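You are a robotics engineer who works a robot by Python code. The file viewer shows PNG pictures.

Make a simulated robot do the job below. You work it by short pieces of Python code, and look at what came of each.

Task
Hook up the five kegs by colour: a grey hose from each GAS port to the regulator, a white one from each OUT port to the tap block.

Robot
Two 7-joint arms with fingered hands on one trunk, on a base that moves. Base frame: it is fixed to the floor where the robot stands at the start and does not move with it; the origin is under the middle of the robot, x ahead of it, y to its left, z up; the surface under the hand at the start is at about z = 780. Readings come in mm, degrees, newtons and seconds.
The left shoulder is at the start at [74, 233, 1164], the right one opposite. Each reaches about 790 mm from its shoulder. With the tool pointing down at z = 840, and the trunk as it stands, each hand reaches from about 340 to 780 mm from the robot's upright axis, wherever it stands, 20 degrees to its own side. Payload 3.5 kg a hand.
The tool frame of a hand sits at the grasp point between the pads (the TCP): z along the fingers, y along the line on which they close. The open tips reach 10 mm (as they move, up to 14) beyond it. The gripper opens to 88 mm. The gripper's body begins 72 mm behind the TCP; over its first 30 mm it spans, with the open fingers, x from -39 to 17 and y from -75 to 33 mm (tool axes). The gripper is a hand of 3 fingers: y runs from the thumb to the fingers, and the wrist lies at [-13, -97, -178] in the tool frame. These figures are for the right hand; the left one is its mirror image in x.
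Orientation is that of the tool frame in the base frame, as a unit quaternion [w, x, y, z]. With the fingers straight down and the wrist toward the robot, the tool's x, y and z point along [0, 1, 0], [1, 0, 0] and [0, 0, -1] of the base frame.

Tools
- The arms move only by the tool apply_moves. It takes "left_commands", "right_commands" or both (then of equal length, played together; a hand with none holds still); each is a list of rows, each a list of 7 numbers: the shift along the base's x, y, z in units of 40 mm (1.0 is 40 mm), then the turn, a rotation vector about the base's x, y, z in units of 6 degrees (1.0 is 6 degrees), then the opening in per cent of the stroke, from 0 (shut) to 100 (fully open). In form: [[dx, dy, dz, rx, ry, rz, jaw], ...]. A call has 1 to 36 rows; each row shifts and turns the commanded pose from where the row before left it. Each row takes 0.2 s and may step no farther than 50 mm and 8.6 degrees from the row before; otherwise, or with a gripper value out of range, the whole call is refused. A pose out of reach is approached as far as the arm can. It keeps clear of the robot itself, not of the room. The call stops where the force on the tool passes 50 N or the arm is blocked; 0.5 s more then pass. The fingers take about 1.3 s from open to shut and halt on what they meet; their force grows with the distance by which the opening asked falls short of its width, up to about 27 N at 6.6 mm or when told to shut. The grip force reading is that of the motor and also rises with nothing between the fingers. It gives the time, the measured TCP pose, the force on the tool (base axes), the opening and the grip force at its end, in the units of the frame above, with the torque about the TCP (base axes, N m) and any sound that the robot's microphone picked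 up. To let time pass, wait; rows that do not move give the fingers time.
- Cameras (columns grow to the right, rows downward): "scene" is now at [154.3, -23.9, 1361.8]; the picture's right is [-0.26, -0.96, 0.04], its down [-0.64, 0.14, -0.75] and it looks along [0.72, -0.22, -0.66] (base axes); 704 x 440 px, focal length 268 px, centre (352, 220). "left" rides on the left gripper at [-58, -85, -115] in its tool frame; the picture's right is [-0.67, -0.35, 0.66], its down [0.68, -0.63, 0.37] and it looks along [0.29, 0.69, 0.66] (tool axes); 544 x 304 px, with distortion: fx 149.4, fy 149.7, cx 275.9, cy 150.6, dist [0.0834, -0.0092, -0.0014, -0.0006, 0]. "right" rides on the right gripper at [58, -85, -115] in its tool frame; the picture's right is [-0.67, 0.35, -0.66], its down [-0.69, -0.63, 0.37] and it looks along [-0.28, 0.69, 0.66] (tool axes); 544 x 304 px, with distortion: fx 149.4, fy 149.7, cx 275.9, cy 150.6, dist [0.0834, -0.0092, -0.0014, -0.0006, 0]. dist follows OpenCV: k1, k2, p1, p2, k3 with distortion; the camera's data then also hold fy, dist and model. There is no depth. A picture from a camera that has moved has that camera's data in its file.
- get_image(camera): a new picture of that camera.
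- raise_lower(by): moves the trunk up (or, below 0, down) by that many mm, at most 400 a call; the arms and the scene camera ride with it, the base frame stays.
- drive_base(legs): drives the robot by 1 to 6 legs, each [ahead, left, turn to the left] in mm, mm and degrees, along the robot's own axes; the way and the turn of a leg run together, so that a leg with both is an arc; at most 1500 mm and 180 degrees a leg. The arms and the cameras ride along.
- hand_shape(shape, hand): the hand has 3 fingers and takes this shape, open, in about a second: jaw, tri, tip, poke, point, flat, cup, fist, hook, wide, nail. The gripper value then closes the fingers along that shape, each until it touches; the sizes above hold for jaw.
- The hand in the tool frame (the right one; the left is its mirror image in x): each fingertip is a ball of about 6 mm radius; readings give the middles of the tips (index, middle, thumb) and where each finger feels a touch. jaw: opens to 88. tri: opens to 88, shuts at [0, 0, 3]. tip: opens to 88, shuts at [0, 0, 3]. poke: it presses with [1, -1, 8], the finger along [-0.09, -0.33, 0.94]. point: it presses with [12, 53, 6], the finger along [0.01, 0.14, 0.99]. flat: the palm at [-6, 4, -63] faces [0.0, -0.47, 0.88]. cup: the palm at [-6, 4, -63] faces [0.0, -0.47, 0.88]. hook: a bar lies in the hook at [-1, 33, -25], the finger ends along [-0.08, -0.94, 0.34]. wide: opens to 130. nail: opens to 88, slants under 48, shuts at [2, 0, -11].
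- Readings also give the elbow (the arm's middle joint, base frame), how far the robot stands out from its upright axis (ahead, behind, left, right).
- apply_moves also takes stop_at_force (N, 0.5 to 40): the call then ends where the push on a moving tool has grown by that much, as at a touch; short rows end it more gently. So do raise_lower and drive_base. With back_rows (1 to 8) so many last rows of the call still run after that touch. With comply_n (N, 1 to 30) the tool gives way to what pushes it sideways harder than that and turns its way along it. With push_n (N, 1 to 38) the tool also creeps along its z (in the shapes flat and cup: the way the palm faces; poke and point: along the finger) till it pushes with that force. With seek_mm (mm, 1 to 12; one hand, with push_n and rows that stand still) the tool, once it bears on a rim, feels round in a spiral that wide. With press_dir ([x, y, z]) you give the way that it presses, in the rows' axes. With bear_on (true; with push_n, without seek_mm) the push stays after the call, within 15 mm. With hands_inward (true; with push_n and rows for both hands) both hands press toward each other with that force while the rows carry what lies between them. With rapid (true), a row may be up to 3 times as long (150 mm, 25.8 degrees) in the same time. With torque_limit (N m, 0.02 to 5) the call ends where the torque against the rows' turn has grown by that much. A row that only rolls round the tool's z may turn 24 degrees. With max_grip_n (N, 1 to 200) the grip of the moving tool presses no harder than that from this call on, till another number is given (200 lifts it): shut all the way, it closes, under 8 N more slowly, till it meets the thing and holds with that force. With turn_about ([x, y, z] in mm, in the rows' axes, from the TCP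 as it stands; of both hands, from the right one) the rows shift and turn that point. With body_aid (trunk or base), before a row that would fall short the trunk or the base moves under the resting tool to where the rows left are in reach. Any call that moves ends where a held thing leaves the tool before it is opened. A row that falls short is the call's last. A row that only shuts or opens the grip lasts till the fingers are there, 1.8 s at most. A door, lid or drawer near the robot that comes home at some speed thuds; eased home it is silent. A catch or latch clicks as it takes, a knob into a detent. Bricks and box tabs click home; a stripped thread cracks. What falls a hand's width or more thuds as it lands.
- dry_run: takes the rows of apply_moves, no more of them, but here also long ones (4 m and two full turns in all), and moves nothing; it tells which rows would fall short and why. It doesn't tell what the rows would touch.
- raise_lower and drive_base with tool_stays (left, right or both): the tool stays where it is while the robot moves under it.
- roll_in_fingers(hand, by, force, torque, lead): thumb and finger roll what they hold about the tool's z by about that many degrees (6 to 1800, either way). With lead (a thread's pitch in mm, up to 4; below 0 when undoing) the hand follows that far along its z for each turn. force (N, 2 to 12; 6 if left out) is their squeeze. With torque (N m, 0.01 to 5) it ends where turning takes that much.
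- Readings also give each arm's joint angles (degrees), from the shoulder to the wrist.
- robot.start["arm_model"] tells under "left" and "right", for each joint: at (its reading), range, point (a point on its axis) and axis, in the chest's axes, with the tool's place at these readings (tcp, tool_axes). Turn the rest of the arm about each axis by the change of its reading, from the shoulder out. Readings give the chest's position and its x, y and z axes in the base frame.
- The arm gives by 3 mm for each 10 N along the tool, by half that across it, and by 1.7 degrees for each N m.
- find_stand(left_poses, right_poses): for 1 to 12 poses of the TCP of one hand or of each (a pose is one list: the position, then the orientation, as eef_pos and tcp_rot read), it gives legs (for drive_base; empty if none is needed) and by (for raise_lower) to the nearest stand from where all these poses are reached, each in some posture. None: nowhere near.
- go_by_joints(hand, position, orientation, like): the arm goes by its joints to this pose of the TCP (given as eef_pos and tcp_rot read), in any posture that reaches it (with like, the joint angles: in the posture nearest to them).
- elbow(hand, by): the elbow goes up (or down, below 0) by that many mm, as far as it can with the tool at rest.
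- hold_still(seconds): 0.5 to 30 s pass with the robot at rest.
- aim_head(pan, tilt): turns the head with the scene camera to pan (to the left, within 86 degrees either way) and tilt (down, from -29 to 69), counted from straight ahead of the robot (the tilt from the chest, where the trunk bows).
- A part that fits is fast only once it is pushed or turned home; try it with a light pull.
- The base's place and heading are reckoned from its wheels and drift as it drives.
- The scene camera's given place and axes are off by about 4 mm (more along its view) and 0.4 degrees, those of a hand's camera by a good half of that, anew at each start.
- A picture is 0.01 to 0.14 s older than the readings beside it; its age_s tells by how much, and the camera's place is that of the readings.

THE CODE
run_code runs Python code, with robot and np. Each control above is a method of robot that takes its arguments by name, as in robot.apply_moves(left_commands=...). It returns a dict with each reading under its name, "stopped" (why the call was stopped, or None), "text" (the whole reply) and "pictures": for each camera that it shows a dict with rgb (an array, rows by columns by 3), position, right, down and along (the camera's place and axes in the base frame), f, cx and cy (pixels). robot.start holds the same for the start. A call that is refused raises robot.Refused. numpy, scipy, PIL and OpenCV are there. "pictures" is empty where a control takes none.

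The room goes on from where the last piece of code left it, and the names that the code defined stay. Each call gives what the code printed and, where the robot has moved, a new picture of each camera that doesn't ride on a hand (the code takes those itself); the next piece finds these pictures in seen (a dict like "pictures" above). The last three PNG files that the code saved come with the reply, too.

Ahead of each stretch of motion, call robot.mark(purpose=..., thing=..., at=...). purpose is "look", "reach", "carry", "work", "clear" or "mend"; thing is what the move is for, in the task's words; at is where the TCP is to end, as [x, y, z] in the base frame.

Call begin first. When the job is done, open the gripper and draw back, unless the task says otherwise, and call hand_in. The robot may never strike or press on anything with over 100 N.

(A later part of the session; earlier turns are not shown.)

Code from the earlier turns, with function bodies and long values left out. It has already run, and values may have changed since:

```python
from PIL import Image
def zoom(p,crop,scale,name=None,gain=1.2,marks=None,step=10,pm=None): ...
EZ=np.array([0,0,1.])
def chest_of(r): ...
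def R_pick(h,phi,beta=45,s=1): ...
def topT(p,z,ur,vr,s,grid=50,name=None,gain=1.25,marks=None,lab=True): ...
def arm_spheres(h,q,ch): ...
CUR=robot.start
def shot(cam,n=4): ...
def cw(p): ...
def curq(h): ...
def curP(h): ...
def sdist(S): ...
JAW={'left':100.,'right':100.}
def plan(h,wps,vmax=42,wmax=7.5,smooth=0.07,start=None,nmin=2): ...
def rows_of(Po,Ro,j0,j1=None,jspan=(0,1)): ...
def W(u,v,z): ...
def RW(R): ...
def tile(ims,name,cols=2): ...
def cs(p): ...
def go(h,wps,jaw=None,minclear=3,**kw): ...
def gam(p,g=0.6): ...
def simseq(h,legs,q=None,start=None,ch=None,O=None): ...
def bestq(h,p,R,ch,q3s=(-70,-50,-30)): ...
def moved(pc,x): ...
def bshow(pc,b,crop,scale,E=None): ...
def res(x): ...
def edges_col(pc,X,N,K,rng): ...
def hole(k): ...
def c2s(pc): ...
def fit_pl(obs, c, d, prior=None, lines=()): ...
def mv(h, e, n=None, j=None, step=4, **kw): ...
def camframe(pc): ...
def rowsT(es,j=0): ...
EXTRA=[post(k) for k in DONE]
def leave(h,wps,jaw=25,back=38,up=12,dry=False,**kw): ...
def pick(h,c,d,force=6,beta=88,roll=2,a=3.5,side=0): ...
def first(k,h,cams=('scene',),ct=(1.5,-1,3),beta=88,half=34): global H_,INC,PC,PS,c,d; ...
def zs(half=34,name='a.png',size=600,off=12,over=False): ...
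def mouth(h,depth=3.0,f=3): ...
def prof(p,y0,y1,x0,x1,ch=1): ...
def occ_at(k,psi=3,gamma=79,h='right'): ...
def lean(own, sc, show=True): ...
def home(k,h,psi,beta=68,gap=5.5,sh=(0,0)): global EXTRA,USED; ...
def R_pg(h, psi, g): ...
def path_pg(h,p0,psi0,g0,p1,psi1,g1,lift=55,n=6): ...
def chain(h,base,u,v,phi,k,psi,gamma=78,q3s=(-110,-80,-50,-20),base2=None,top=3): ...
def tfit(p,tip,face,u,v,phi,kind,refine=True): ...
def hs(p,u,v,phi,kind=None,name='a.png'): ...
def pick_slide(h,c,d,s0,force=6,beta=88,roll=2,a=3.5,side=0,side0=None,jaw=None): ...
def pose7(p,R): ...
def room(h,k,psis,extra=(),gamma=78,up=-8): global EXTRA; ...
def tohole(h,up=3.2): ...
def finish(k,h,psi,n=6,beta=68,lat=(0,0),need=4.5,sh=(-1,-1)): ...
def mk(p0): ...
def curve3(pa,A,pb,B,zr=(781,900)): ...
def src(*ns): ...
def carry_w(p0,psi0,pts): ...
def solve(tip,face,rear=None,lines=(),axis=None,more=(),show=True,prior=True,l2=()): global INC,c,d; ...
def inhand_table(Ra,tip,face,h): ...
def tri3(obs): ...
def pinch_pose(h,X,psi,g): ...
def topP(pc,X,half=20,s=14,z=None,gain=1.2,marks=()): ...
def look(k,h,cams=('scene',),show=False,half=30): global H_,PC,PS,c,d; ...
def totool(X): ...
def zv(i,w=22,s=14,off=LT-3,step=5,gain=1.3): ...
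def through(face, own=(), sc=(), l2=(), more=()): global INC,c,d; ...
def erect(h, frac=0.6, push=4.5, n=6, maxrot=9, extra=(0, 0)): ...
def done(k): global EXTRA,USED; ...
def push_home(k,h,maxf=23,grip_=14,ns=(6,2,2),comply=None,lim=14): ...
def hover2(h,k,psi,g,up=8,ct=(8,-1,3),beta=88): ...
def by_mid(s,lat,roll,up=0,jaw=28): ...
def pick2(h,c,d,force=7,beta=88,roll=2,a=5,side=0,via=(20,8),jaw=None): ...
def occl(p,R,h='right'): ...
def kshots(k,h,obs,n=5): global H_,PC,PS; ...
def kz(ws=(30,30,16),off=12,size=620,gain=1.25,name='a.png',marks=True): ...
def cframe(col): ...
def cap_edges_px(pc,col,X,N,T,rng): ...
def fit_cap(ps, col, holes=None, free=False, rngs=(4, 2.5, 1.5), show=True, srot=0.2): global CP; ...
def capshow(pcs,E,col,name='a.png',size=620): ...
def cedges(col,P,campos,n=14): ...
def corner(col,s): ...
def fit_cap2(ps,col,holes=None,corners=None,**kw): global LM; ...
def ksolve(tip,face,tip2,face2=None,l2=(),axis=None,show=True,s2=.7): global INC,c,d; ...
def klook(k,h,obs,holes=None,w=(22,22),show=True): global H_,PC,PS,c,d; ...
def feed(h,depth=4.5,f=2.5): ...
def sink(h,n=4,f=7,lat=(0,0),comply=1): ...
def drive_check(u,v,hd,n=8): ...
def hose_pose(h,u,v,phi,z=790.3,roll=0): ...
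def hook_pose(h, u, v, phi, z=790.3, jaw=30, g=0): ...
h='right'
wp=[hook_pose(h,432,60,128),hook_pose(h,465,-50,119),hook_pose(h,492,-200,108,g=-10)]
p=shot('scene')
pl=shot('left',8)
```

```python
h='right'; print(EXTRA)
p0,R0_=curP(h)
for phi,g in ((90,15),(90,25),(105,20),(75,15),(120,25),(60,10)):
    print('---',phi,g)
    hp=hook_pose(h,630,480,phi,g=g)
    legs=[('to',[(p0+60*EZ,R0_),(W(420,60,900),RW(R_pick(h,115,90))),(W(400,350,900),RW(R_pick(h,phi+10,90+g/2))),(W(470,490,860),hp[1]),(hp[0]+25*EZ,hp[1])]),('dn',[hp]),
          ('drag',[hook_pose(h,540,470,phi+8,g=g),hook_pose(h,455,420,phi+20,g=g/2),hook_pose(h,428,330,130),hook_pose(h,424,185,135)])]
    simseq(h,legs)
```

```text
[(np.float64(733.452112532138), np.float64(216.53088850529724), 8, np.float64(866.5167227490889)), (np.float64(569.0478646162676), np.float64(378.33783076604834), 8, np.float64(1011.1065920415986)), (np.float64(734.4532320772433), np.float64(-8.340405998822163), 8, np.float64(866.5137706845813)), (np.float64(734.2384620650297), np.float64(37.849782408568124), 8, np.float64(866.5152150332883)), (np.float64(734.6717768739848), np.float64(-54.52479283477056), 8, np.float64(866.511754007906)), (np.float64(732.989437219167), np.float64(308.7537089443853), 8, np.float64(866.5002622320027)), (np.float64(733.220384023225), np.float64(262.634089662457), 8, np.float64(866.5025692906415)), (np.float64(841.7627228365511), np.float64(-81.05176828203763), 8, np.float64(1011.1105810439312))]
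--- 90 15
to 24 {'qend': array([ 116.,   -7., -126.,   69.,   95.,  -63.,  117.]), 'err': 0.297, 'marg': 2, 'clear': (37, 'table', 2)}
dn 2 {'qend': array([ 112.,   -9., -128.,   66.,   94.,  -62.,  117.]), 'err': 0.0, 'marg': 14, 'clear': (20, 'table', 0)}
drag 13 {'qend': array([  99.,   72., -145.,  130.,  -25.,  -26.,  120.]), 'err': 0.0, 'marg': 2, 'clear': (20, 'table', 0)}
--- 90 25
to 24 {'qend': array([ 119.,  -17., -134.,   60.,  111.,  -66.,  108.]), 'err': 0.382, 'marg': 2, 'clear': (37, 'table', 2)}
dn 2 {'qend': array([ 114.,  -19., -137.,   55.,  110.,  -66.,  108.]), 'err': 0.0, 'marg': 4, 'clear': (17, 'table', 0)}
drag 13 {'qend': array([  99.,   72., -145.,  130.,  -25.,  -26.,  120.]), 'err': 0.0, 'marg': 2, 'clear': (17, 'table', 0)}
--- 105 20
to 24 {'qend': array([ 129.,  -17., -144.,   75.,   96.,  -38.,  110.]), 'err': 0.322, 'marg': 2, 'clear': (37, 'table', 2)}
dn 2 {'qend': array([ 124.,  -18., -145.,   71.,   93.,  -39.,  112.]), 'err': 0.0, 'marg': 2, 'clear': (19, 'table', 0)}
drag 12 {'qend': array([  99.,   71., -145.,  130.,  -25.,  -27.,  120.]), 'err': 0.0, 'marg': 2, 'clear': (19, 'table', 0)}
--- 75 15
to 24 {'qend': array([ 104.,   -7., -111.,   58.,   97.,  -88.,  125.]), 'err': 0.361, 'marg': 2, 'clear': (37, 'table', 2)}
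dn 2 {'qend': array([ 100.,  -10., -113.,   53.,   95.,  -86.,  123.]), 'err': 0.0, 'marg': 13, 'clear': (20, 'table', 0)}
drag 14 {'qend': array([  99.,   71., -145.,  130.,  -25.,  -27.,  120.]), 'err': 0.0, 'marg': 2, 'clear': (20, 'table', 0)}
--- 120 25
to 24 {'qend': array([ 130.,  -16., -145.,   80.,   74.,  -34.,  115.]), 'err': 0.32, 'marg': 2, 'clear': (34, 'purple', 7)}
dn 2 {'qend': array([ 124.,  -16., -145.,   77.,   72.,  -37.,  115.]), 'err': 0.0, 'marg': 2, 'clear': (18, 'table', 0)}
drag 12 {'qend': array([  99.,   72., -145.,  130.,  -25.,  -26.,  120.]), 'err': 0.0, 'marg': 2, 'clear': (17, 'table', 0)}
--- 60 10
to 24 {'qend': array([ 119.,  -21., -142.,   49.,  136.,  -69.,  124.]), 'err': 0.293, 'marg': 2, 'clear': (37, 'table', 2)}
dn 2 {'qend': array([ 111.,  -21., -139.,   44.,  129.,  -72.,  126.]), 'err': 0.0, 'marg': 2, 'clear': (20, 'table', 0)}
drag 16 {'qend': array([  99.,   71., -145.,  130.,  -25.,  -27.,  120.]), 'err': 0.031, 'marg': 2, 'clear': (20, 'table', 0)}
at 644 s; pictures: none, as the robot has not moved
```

```python
print(CUR['trunk travel left (down, up)'],CUR['chest position'],CUR['right_elbow'])
for phi,g in ((90,15),(105,20),(115,25)):
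    print('---',phi,g)
    hp=hook_pose(h,630,480,phi,g=g)
    legs=[('to1',[(p0+45*EZ,R0_),(W(470,-30,850),RW(R_pick(h,128,90))),(W(420,170,840),RW(R_pick(h,142,90)))]),('to2',[(W(425,340,840),RW(R_pick(h,135,90))),(W(500,470,835),RW(R_pick(h,phi+10,90+g/2))),(hp[0]+25*EZ,hp[1])]),('dn',[hp]),
          ('drag1',[hook_pose(h,540,470,phi+8,g=g),hook_pose(h,455,420,125,g=g/2)]),('drag2',[hook_pose(h,428,330,135),hook_pose(h,424,185,138)])]
    simseq(h,legs)
    go(h,legs[0][1]+legs[1][1],minclear=-99,dry=True)
```

```text
[-227.0, 227.0] [264.8, 359.5, 1151.1] [233.7, -175.3, 1134.4]
--- 90 15
to1 12 {'qend': array([ 106.,   81., -141.,  132.,    5.,  -10.,   77.]), 'err': 0.0, 'marg': 2, 'clear': (36, 'table', 2)}
to2 13 {'qend': array([  99.,    1., -104.,   70.,   80.,  -86.,  116.]), 'err': 0.0, 'marg': 6, 'clear': (32, 'purple', 5)}
dn 2 {'qend': array([  96.,   -1., -105.,   66.,   78.,  -83.,  116.]), 'err': 0.0, 'marg': 22, 'clear': (20, 'table', 0)}
drag1 8 {'qend': array([  97.,   23., -118.,  124.,   42.,  -77.,  128.]), 'err': 0.0, 'marg': 20, 'clear': (20, 'table', 0)}
drag2 8 {'qend': array([  96.,   75., -139.,  129.,  -21.,  -21.,  109.]), 'err': 0.0, 'marg': 8, 'clear': (21, 'table', 0)}
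23 rows {'qend': array([ 102.,    0., -108.,   70.,   83.,  -82.,  117.]), 'err': 0.0, 'marg': 2, 'clear': (22, 'table', 2)} right hand would fall short: row 15, 16, 17, 18, 19, 20, 21, 22 (row 15: joint 5, 7 at its end (1 is at the shoulder); short by 43.0 mm and 4.0 degrees; another posture of the arm reaches the last pose; with body_aid the robot looks for a place from which the rows are in reach)
--- 105 20
to1 12 {'qend': array([ 106.,   81., -141.,  132.,    5.,  -10.,   77.]), 'err': 0.0, 'marg': 2, 'clear': (36, 'table', 2)}
to2 12 {'qend': array([ 102.,    3., -108.,   76.,   74.,  -77.,  106.]), 'err': 0.0, 'marg': 6, 'clear': (34, 'purple', 5)}
dn 2 {'qend': array([  99.,    1., -110.,   72.,   72.,  -75.,  106.]), 'err': 0.0, 'marg': 24, 'clear': (19, 'table', 0)}
drag1 7 {'qend': array([  99.,   20., -119.,  124.,   44.,  -80.,  130.]), 'err': 0.0, 'marg': 20, 'clear': (19, 'table', 0)}
drag2 8 {'qend': array([  97.,   74., -141.,  129.,  -23.,  -22.,  112.]), 'err': 0.0, 'marg': 6, 'clear': (20, 'table', 0)}
22 rows {'qend': array([ 106.,    2., -114.,   76.,   77.,  -72.,  107.]), 'err': 0.0, 'marg': 2, 'clear': (22, 'table', 2)} right hand would fall short: row 14, 15, 16, 17, 18, 19, 20, 21 (row 14: joint 5, 7 at its end (1 is at the shoulder); short by 6.0 mm and 1.0 degrees; another posture of the arm reaches the last pose; with body_aid the robot looks for a place from which the rows are in reach)
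--- 115 25
to1 12 {'qend': array([ 106.,   81., -141.,  132.,    5.,  -10.,   77.]), 'err': 0.0, 'marg': 2, 'clear': (36, 'table', 2)}
to2 12 {'qend': array([ 104.,    4., -112.,   79.,   69.,  -72.,  100.]), 'err': 0.0, 'marg': 6, 'clear': (37, 'purple', 5)}
dn 2 {'qend': array([ 101.,    2., -114.,   75.,   67.,  -71.,  100.]), 'err': 0.0, 'marg': 25, 'clear': (18, 'table', 0)}
drag1 7 {'qend': array([ 100.,   18., -119.,  123.,   46.,  -83.,  131.]), 'err': 0.0, 'marg': 21, 'clear': (17, 'table', 0)}
drag2 8 {'qend': array([  98.,   73., -142.,  129.,  -25.,  -22.,  114.]), 'err': 0.0, 'marg': 5, 'clear': (20, 'table', 0)}
22 rows {'qend': array([ 108.,    2., -118.,   79.,   72.,  -67.,  102.]), 'err': 0.0, 'marg': 2, 'clear': (22, 'table', 2)} right hand would fall short: row 14, 15, 16, 17, 18, 19, 20, 21 (row 14: joint 5, 7 at its end (1 is at the shoulder); short by 6.0 mm and 0.0 degrees; another posture of the arm reaches the last pose; with body_aid the robot looks for a place from which the rows are in reach)
at 644 s; pictures: scene
```

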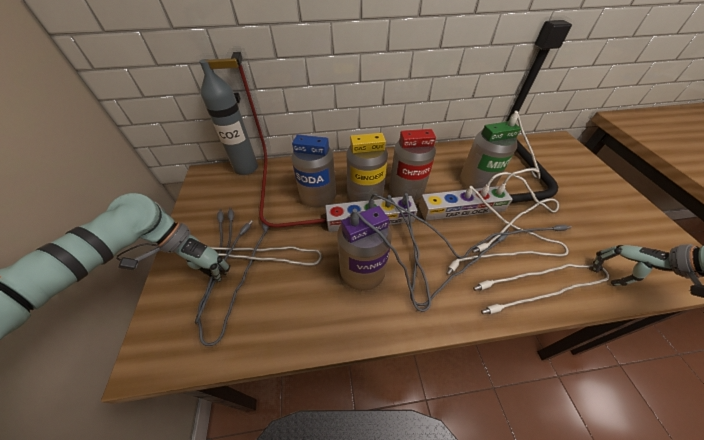

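```python
print(robot.start['arm_model']['right']['range'])
ch=chest_of(CUR)
def wpose(pR): return pR
for (u,v,phi,g) in ((630,480,105,20),(630,480,130,25),(630,480,150,10),(630,480,175,0),(540,470,140,15),(455,420,150,0),(428,330,150,0),(424,185,145,0)):
    P,R=hook_pose(h,u,v,phi,g=g); print((u,v,phi,g),bestq(h,P,R,ch,q3s=(-125,-105,-85,-65)))
```

```text
[[-66.0, 170.0], [-23.0, 147.0], [-147.0, 147.0], [2.0, 144.0], [-164.0, 164.0], [-164.0, 164.0], [-172.0, 172.0]]
(630, 480, 105, 20) ['[110, -5, -125, 72, -133, 61, -103] m18 c19', '[110, -5, -125, 72, 80, -61, 110] m18 c19', '[94, 3, -105, 72, -157, 80, -121] m7 c19', '[94, 3, -105, 72, 69, -80, 104] m25 c19', '[78, 4, -85, 72, 180, 93, -141] m-15 c18', '[78, 4, -85, 72, 56, -93, 94] m27 c18', '[62, 0, -65, 72, 157, 101, -162] m7 c19', '[62, 0, -65, 72, 39, -101, 80] m22 c19']
(630, 480, 130, 25) ['[109, 3, -125, 81, -152, 52, -108] m12 c17', '[109, 3, -125, 81, 56, -52, 99] m22 c17', '[92, 11, -105, 82, -165, 66, -133] m0 c8', '[92, 11, -105, 82, 52, -66, 84] m33 c8', '[75, 12, -85, 82, -179, 77, -155] m-15 c2', '[75, 12, -85, 82, 45, -77, 68] m35 c2', '[58, 8, -65, 82, 165, 84, -178] m-5 c6', '[58, 8, -65, 82, 34, -84, 51] m30 c6']
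(630, 480, 150, 10) ['[106, 13, -125, 79, -141, 14, -115] m22 c-54', '[106, 13, -125, 79, 47, -14, 72] m22 c-54', '[92, 20, -105, 79, -131, 30, -153] m18 c-54', '[92, 20, -105, 79, 64, -30, 42] m42 c-54', '[78, 21, -85, 79, -139, 45, -175] m-2 c-54', '[78, 21, -85, 79, 65, -45, 29] m44 c-54', '[64, 17, -65, 79, -150, 60, 166] m5 c-54', '[64, 17, -65, 79, 62, -60, 18] m40 c-54']
(630, 480, 175, 0) ['[100, 11, -125, 56, -11, 35, 87] m22 c-50', '[100, 11, -125, 56, -173, -35, -74] m-9 c-50', '[91, 15, -105, 56, -49, 40, 106] m38 c-50', '[91, 15, -105, 56, 151, -40, -54] m12 c-50', '[81, 16, -85, 56, -80, 50, 114] m39 c-50', '[81, 16, -85, 56, 126, -50, -40] m37 c-50', '[71, 13, -65, 56, -106, 64, 113] m36 c-50', '[71, 13, -65, 56, 109, -64, -33] m36 c-50']
(540, 470, 140, 15) ['[110, 12, -125, 104, -169, 49, -93] m-5 c19', '[110, 12, -125, 104, 36, -49, 113] m22 c20', '[90, 22, -105, 104, -170, 62, -127] m-5 c20', '[90, 22, -105, 104, 44, -62, 86] m39 c20', '[70, 24, -85, 104, -176, 74, -155] m-12 c20', '[70, 24, -85, 104, 45, -74, 67] m39 c20', '[50, 18, -65, 104, 173, 84, 178] m-9 c20', '[50, 18, -65, 104, 42, -84, 47] m39 c20']
(455, 420, 150, 0) ['[102, 31, -125, 120, 177, 36, -90] m-13 c21', '[102, 31, -125, 120, 16, -36, 109] m22 c21', '[83, 40, -105, 120, -164, 44, -130] m0 c21', '[83, 40, -105, 120, 39, -44, 73] m23 c21', '[64, 41, -85, 120, -159, 57, -158] m4 c21', '[64, 41, -85, 120, 51, -57, 52] m23 c21', '[45, 36, -65, 120, -162, 72, 177] m-5 c21', '[45, 36, -65, 120, 58, -72, 37] m23 c21']
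(428, 330, 150, 0) ['[93, 52, -125, 129, 174, 33, -105] m-9 c21', '[93, 51, -125, 129, 11, -33, 92] m14 c21', '[76, 58, -105, 130, -166, 38, -138] m-1 c21', '[76, 58, -105, 130, 34, -38, 61] m14 c21', '[58, 60, -85, 130, -156, 47, -162] m8 c21', '[59, 60, -85, 130, 49, -47, 42] m14 c21', '[41, 56, -65, 130, -153, 59, 178] m-5 c21', '[41, 56, -65, 130, 59, -59, 29] m14 c21']
(424, 185, 145, 0) ['[86, 80, -125, 127, -172, 11, -125] m-8 c21', '[86, 80, -125, 127, 13, -11, 61] m17 c21', '[69, 84, -105, 127, -138, 16, -165] m6 c21', '[70, 84, -105, 127, 50, -16, 23] m16 c21', '[53, 85, -85, 127, -127, 23, 177] m-4 c21', '[53, 85, -85, 127, 65, -23, 9] m16 c21', '[37, 82, -65, 127, -123, 32, 165] m6 c21', '[37, 82, -65, 127, 73, -32, 1] m16 c21']
at 644 s; pictures: none, as the robot has not moved
```

```python
def up_(pR,z): return (pR[0]+z*EZ,pR[1])
hp=hook_pose(h,630,480,105,g=20)
def tryp(wps):
    Po,Ro=plan(h,wps); rows=rows_of(Po,Ro,JAW[h],None,(0,1)); t=robot.dry_run(right_commands=rows[:36])['text'].split('\n'); print(len(rows),' '.join(x for x in t if 'fingertips at' not in x)[:330])
for a1,a2,a3,a4 in ((119,128,138,138),(115,122,130,130),(110,115,122,125),(125,140,150,145)):
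    wps=[(p0+35*EZ,R0_),up_(hook_pose(h,465,-50,a1),35),up_(hook_pose(h,432,60,a2),35),up_(hook_pose(h,415,170,a3),35),up_(hook_pose(h,415,330,a4),35),up_(hook_pose(h,470,450,125,g=8),35),up_(hp,25)]
    tryp(wps)
```

```text
22 every row is in reach
22 every row is in reach
22 every row is in reach
22 every row is in reach
at 644 s; pictures: scene
```

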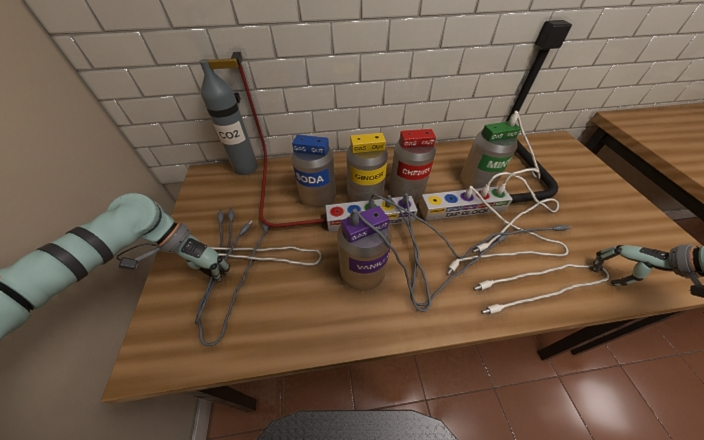

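```python
wps=[(p0+35*EZ,R0_),up_(hook_pose(h,460,-50,115),35),up_(hook_pose(h,425,60,122),35),up_(hook_pose(h,412,170,130),35),up_(hook_pose(h,412,330,130),35),up_(hook_pose(h,470,455,122,g=8),35),up_(hp,22)]
robot.mark(purpose='reach',thing='white hose (its bend, to draw it out of the heap)',at=[float(x) for x in hp[0]])
go(h,wps,minclear=-99)
print(sdist(arm_spheres(h,curq(h),chest_of(CUR))[0]))
p=shot('scene'); pr=shot('right')
topT(cw(p),786,(400,850),(300,860),2.4,name='b.png'); zoom(gam(cs(pr),.8),(130,40,460,304),4,name='a.png',marks=[W(630,480,784)])
```

```text
t 648.5 stop=None | T [608.4 480.7 810.9] F [0.1 0.  0.3] w 26.2 gf 0.0 q [ 93   5 -98  77  68 -88 104] || right joints allow a turn about the tool's z of: [50.0, -100.0]
(35, 'purple', 12)
at 649 s; pictures: scene, b.png, a.png
```

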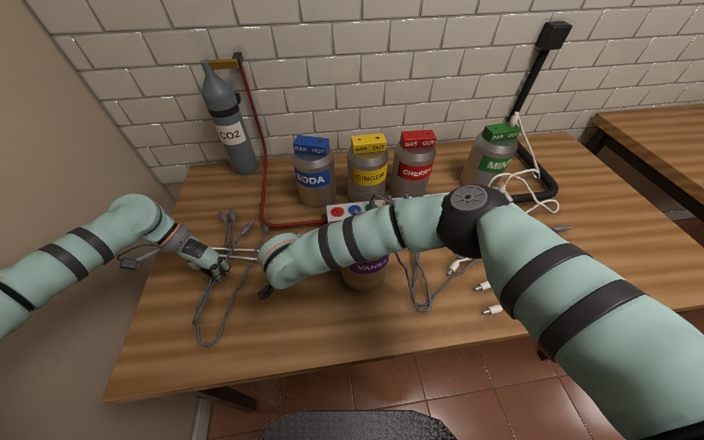

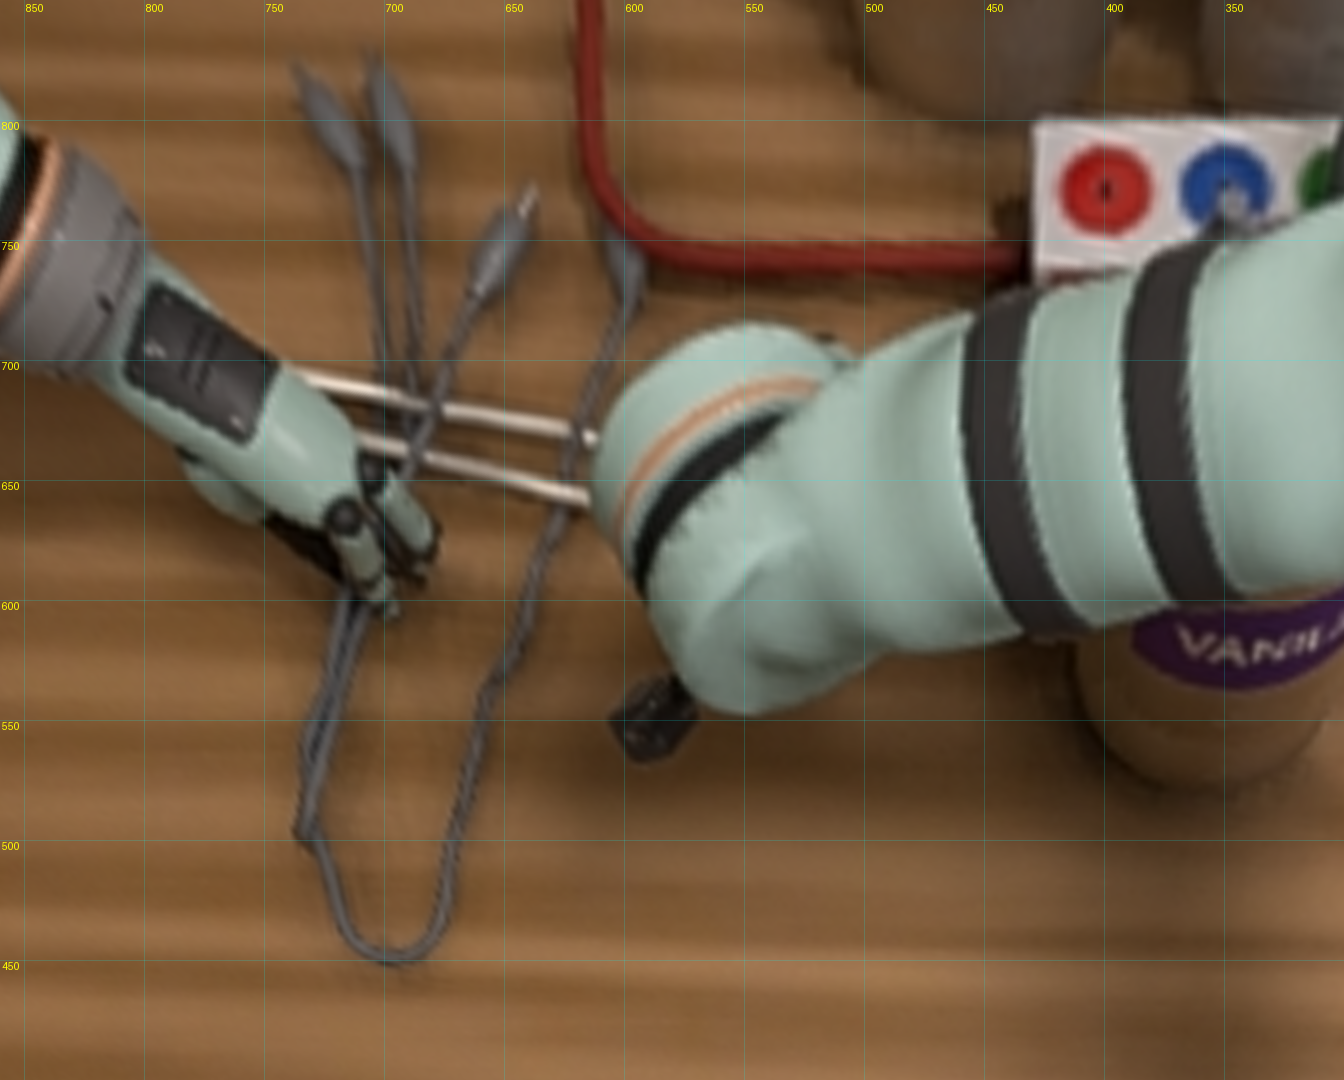

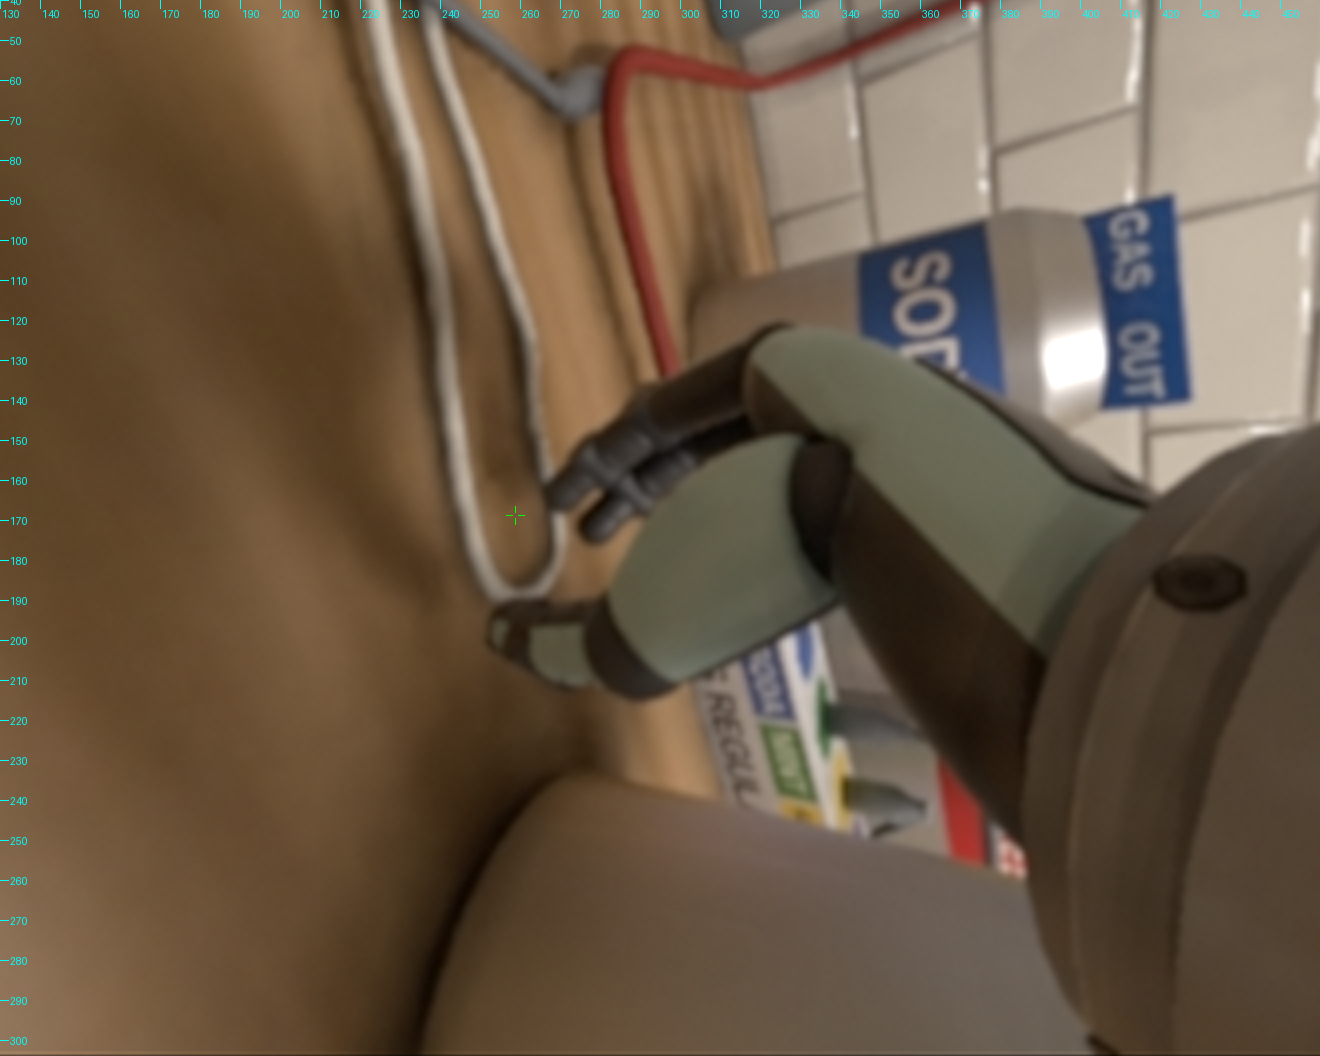

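```python
hp=hook_pose(h,630,478,105,g=20)
go(h,[up_(hp,8)],vmax=14,minclear=-99,check=False)
go(h,[up_(hp,-6)],vmax=3,stop_at_force=2,smooth=0,minclear=-99,check=False)
wp=[hook_pose(h,590,462,108,g=18),hook_pose(h,520,452,116,g=14)]
robot.mark(purpose='carry',thing='white hose (drawn out of the heap)',at=[float(x) for x in wp[-1][0]])
go(h,wp,vmax=14,minclear=-99,push_n=2,press_dir=[0,0,-1])
p=shot('scene'); pr=shot('right'); pl=shot('left')
topT(cw(p),786,(400,850),(300,860),2.4,name='b.png'); tile([zoom(gam(cs(pr),.8),(100,0,460,304),2.6,step=0),zoom(gam(cs(pl),.8),(100,0,460,304),2.6,step=0)],'a.png')
```

```text
t 649.5 stop=None | T [611.5 474.6 796.1] F [ 0.3 -0.1 -0.4] w 26.2 gf 0.1 q [  92    5 -100   76   67  -85  104] || right joints allow a turn about the tool's z of: [50.0, -100.0]
t 650.9 stop=stopped in row 5 (right hand): the force on the tool changed by as much as was asked; the commanded pose now lies on the row's line, as far along as the tool got | T [611.7 474.9 793.3] F [-0.2 -0.1 -0.2] w 26.9 gf 0.0 q [  92    5 -100   75   66  -84  104] || right joints allow a turn about the tool's z of: [50.0, -100.0] ; stopped in row 5 (right hand): the force on the tool changed by as much as was asked; the commanded pose now lies on the row's line, as far along as the tool got
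t 653.4 stop=None | T [503.1 445.3 792.1] F [2.2 0.4 3.7] w 28.2 gf 0.0 q [  89   17 -103  108   57  -91  117] || right joints allow a turn about the tool's z of: [40.0, -60.0]
at 654 s; pictures: scene, b.png, a.png
```

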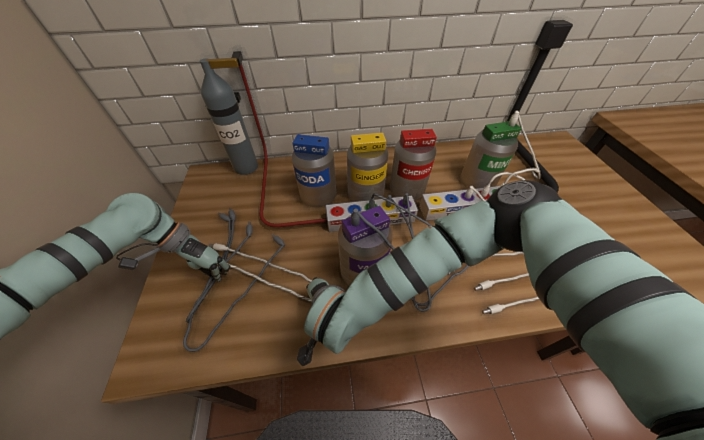

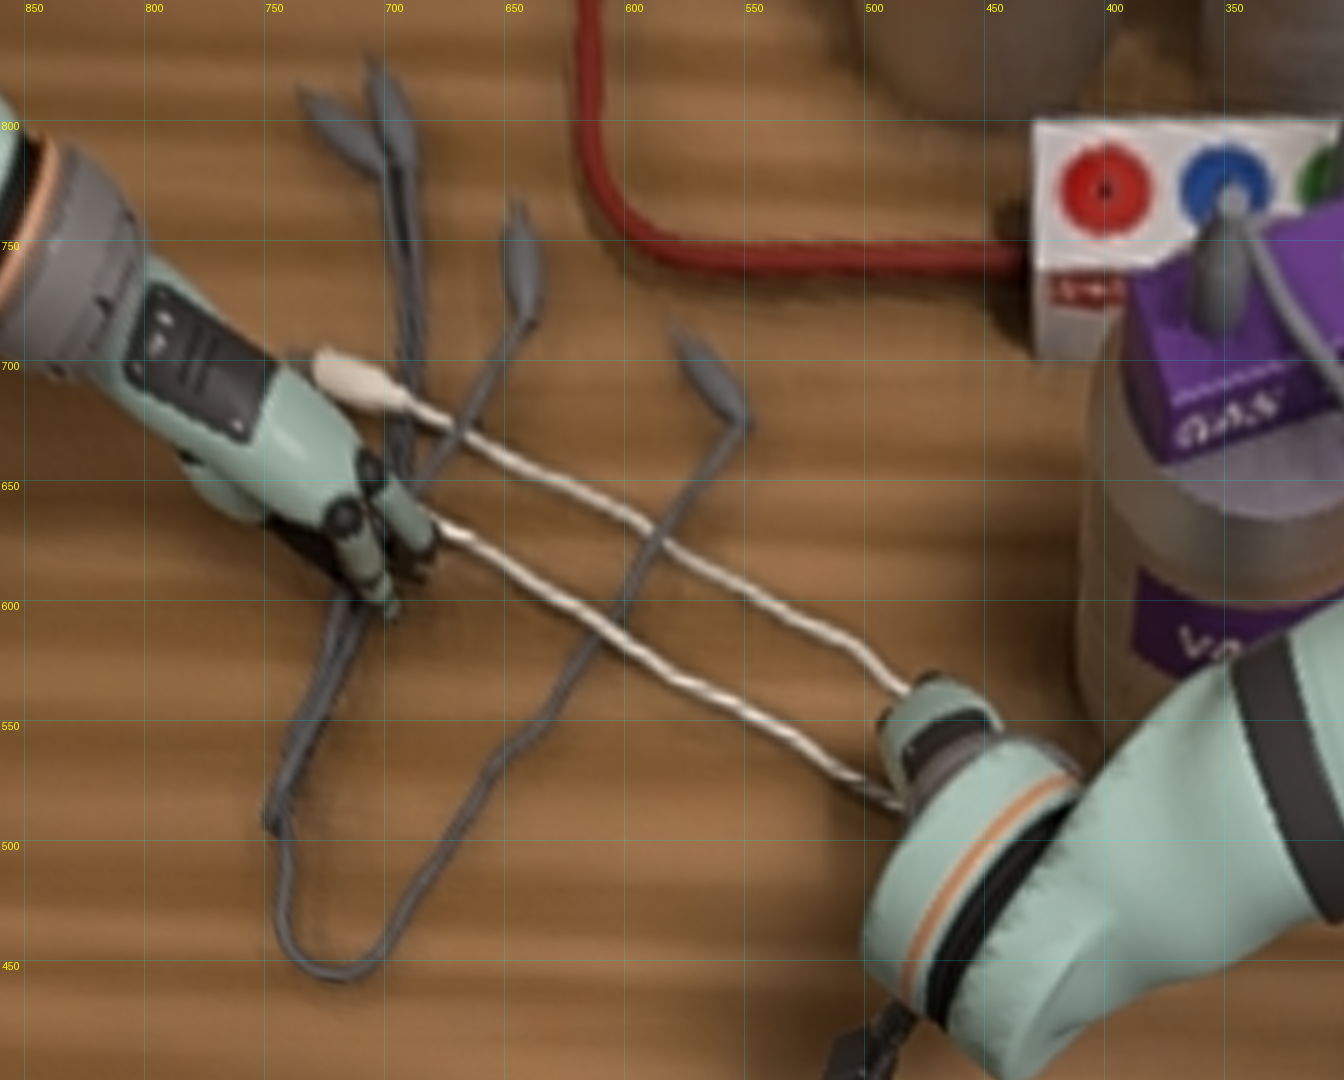

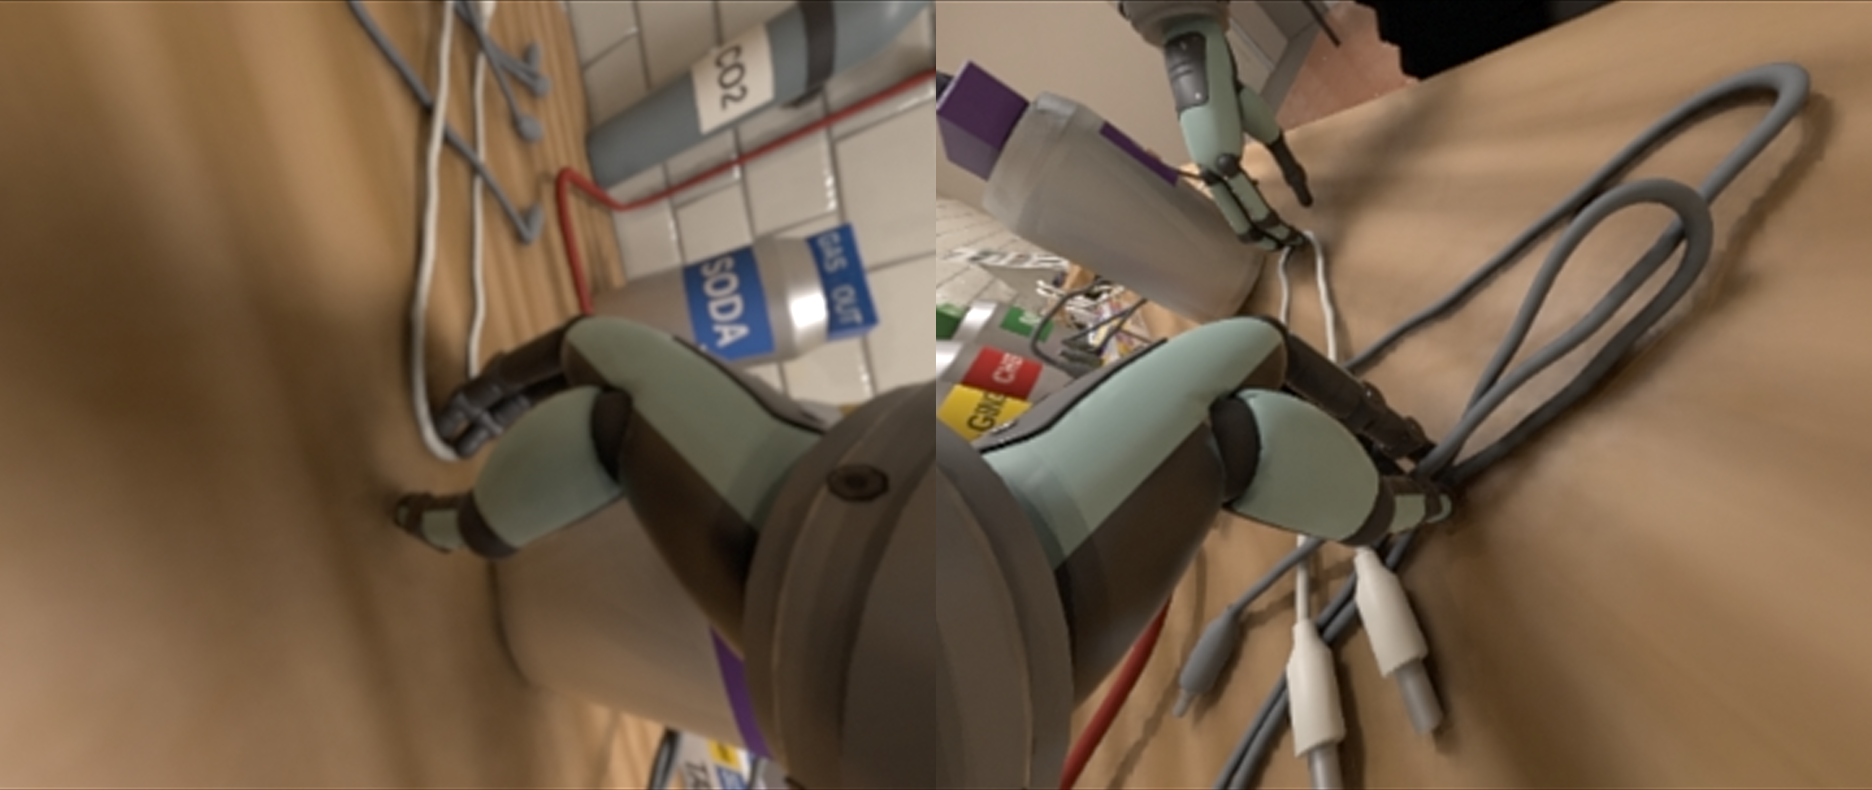

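```python
wp=[hook_pose(h,480,425,120,g=10),hook_pose(h,455,385,124,g=6)]
go(h,wp,vmax=10,minclear=-99,push_n=2,press_dir=[0,0,-1])
print(CUR['left_force'],CUR['left_grip_width'])
p=shot('scene'); pr=shot('right'); pl=shot('left')
topT(cw(p),786,(400,850),(300,860),2.4,name='b.png'); tile([zoom(gam(cs(pr),.8),(100,0,460,304),2.6,step=0),zoom(gam(cs(pl),.8),(100,0,460,304),2.6,step=0)],'a.png')
```

```text
t 656.9 stop=None | T [437.1 378.  794.9] F [1.8 3.  4.8] w 26.2 gf 0.1 q [  84   36 -108  130   39  -81  114] || right joints allow a turn about the tool's z of: [50.0, -140.0]
[0.1, 0.0, 0.9] 0.0
at 657 s; pictures: scene, b.png, a.png
```

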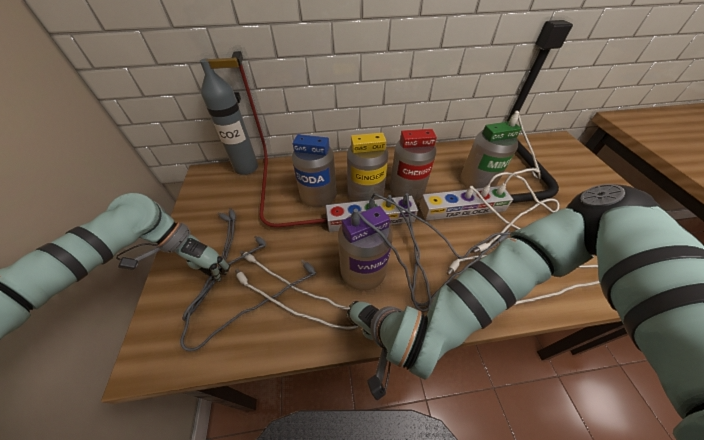

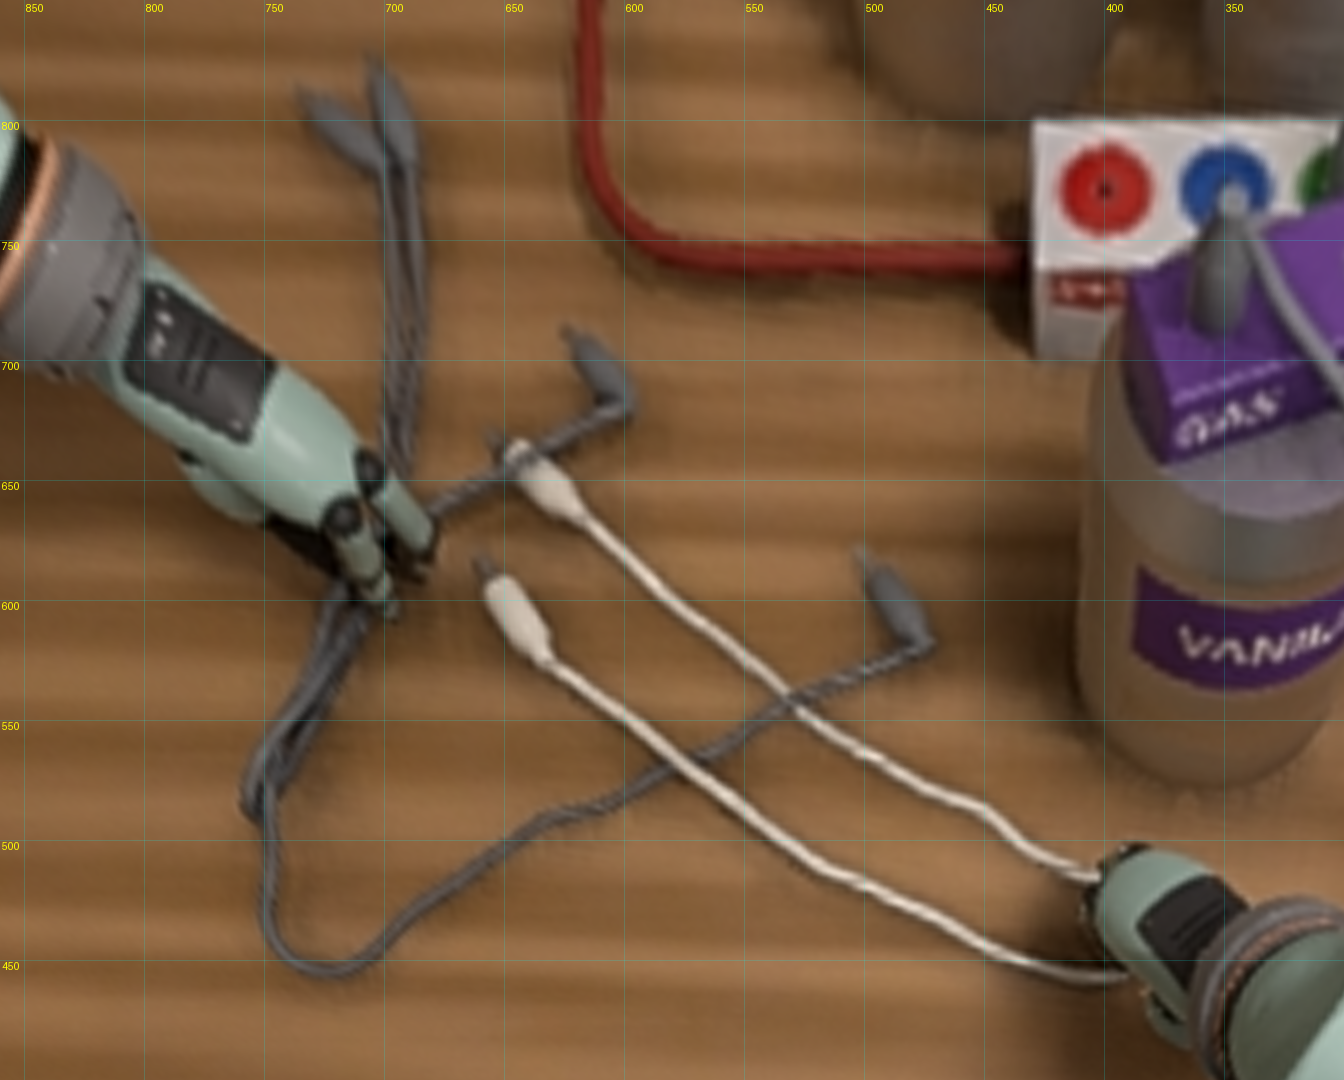

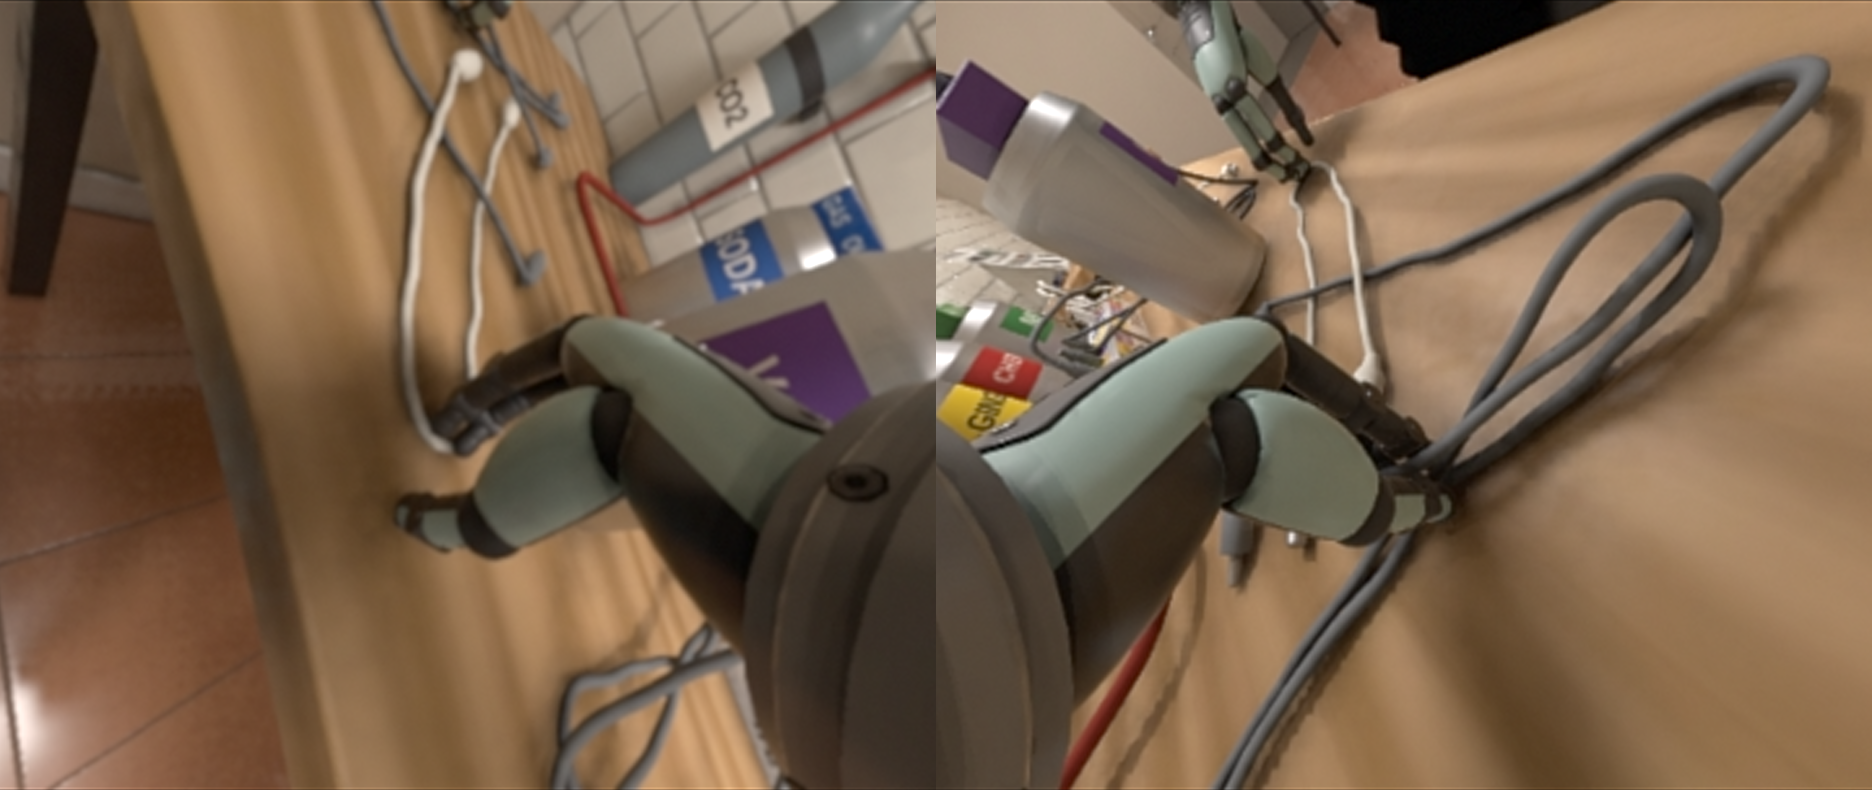

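```python
wp=[hook_pose(h,432,320,130,g=2),hook_pose(h,424,240,135),hook_pose(h,424,185,138)]
robot.mark(purpose='carry',thing='white hose (drawn out of the heap)',at=[float(x) for x in wp[-1][0]])
go(h,wp,vmax=14,minclear=-99,push_n=2,press_dir=[0,0,-1])
p=shot('scene'); pr=shot('right'); pl=shot('left')
topT(cw(p),786,(370,850),(50,860),2.2,name='b.png'); tile([zoom(gam(cs(pr),.8),(100,0,460,304),2.6,step=0),zoom(gam(cs(pl),.8),(100,0,460,304),2.6,step=0)],'a.png')
```

```text
t 660.6 stop=None | T [408.6 171.6 794.1] F [-0.3  2.1  4. ] w 27.7 gf 0.0 q [  86   82 -126  131    5  -18   77] || right joints allow a turn about the tool's z of: [90.0, -260.0]
at 661 s; pictures: scene, b.png, a.png
```

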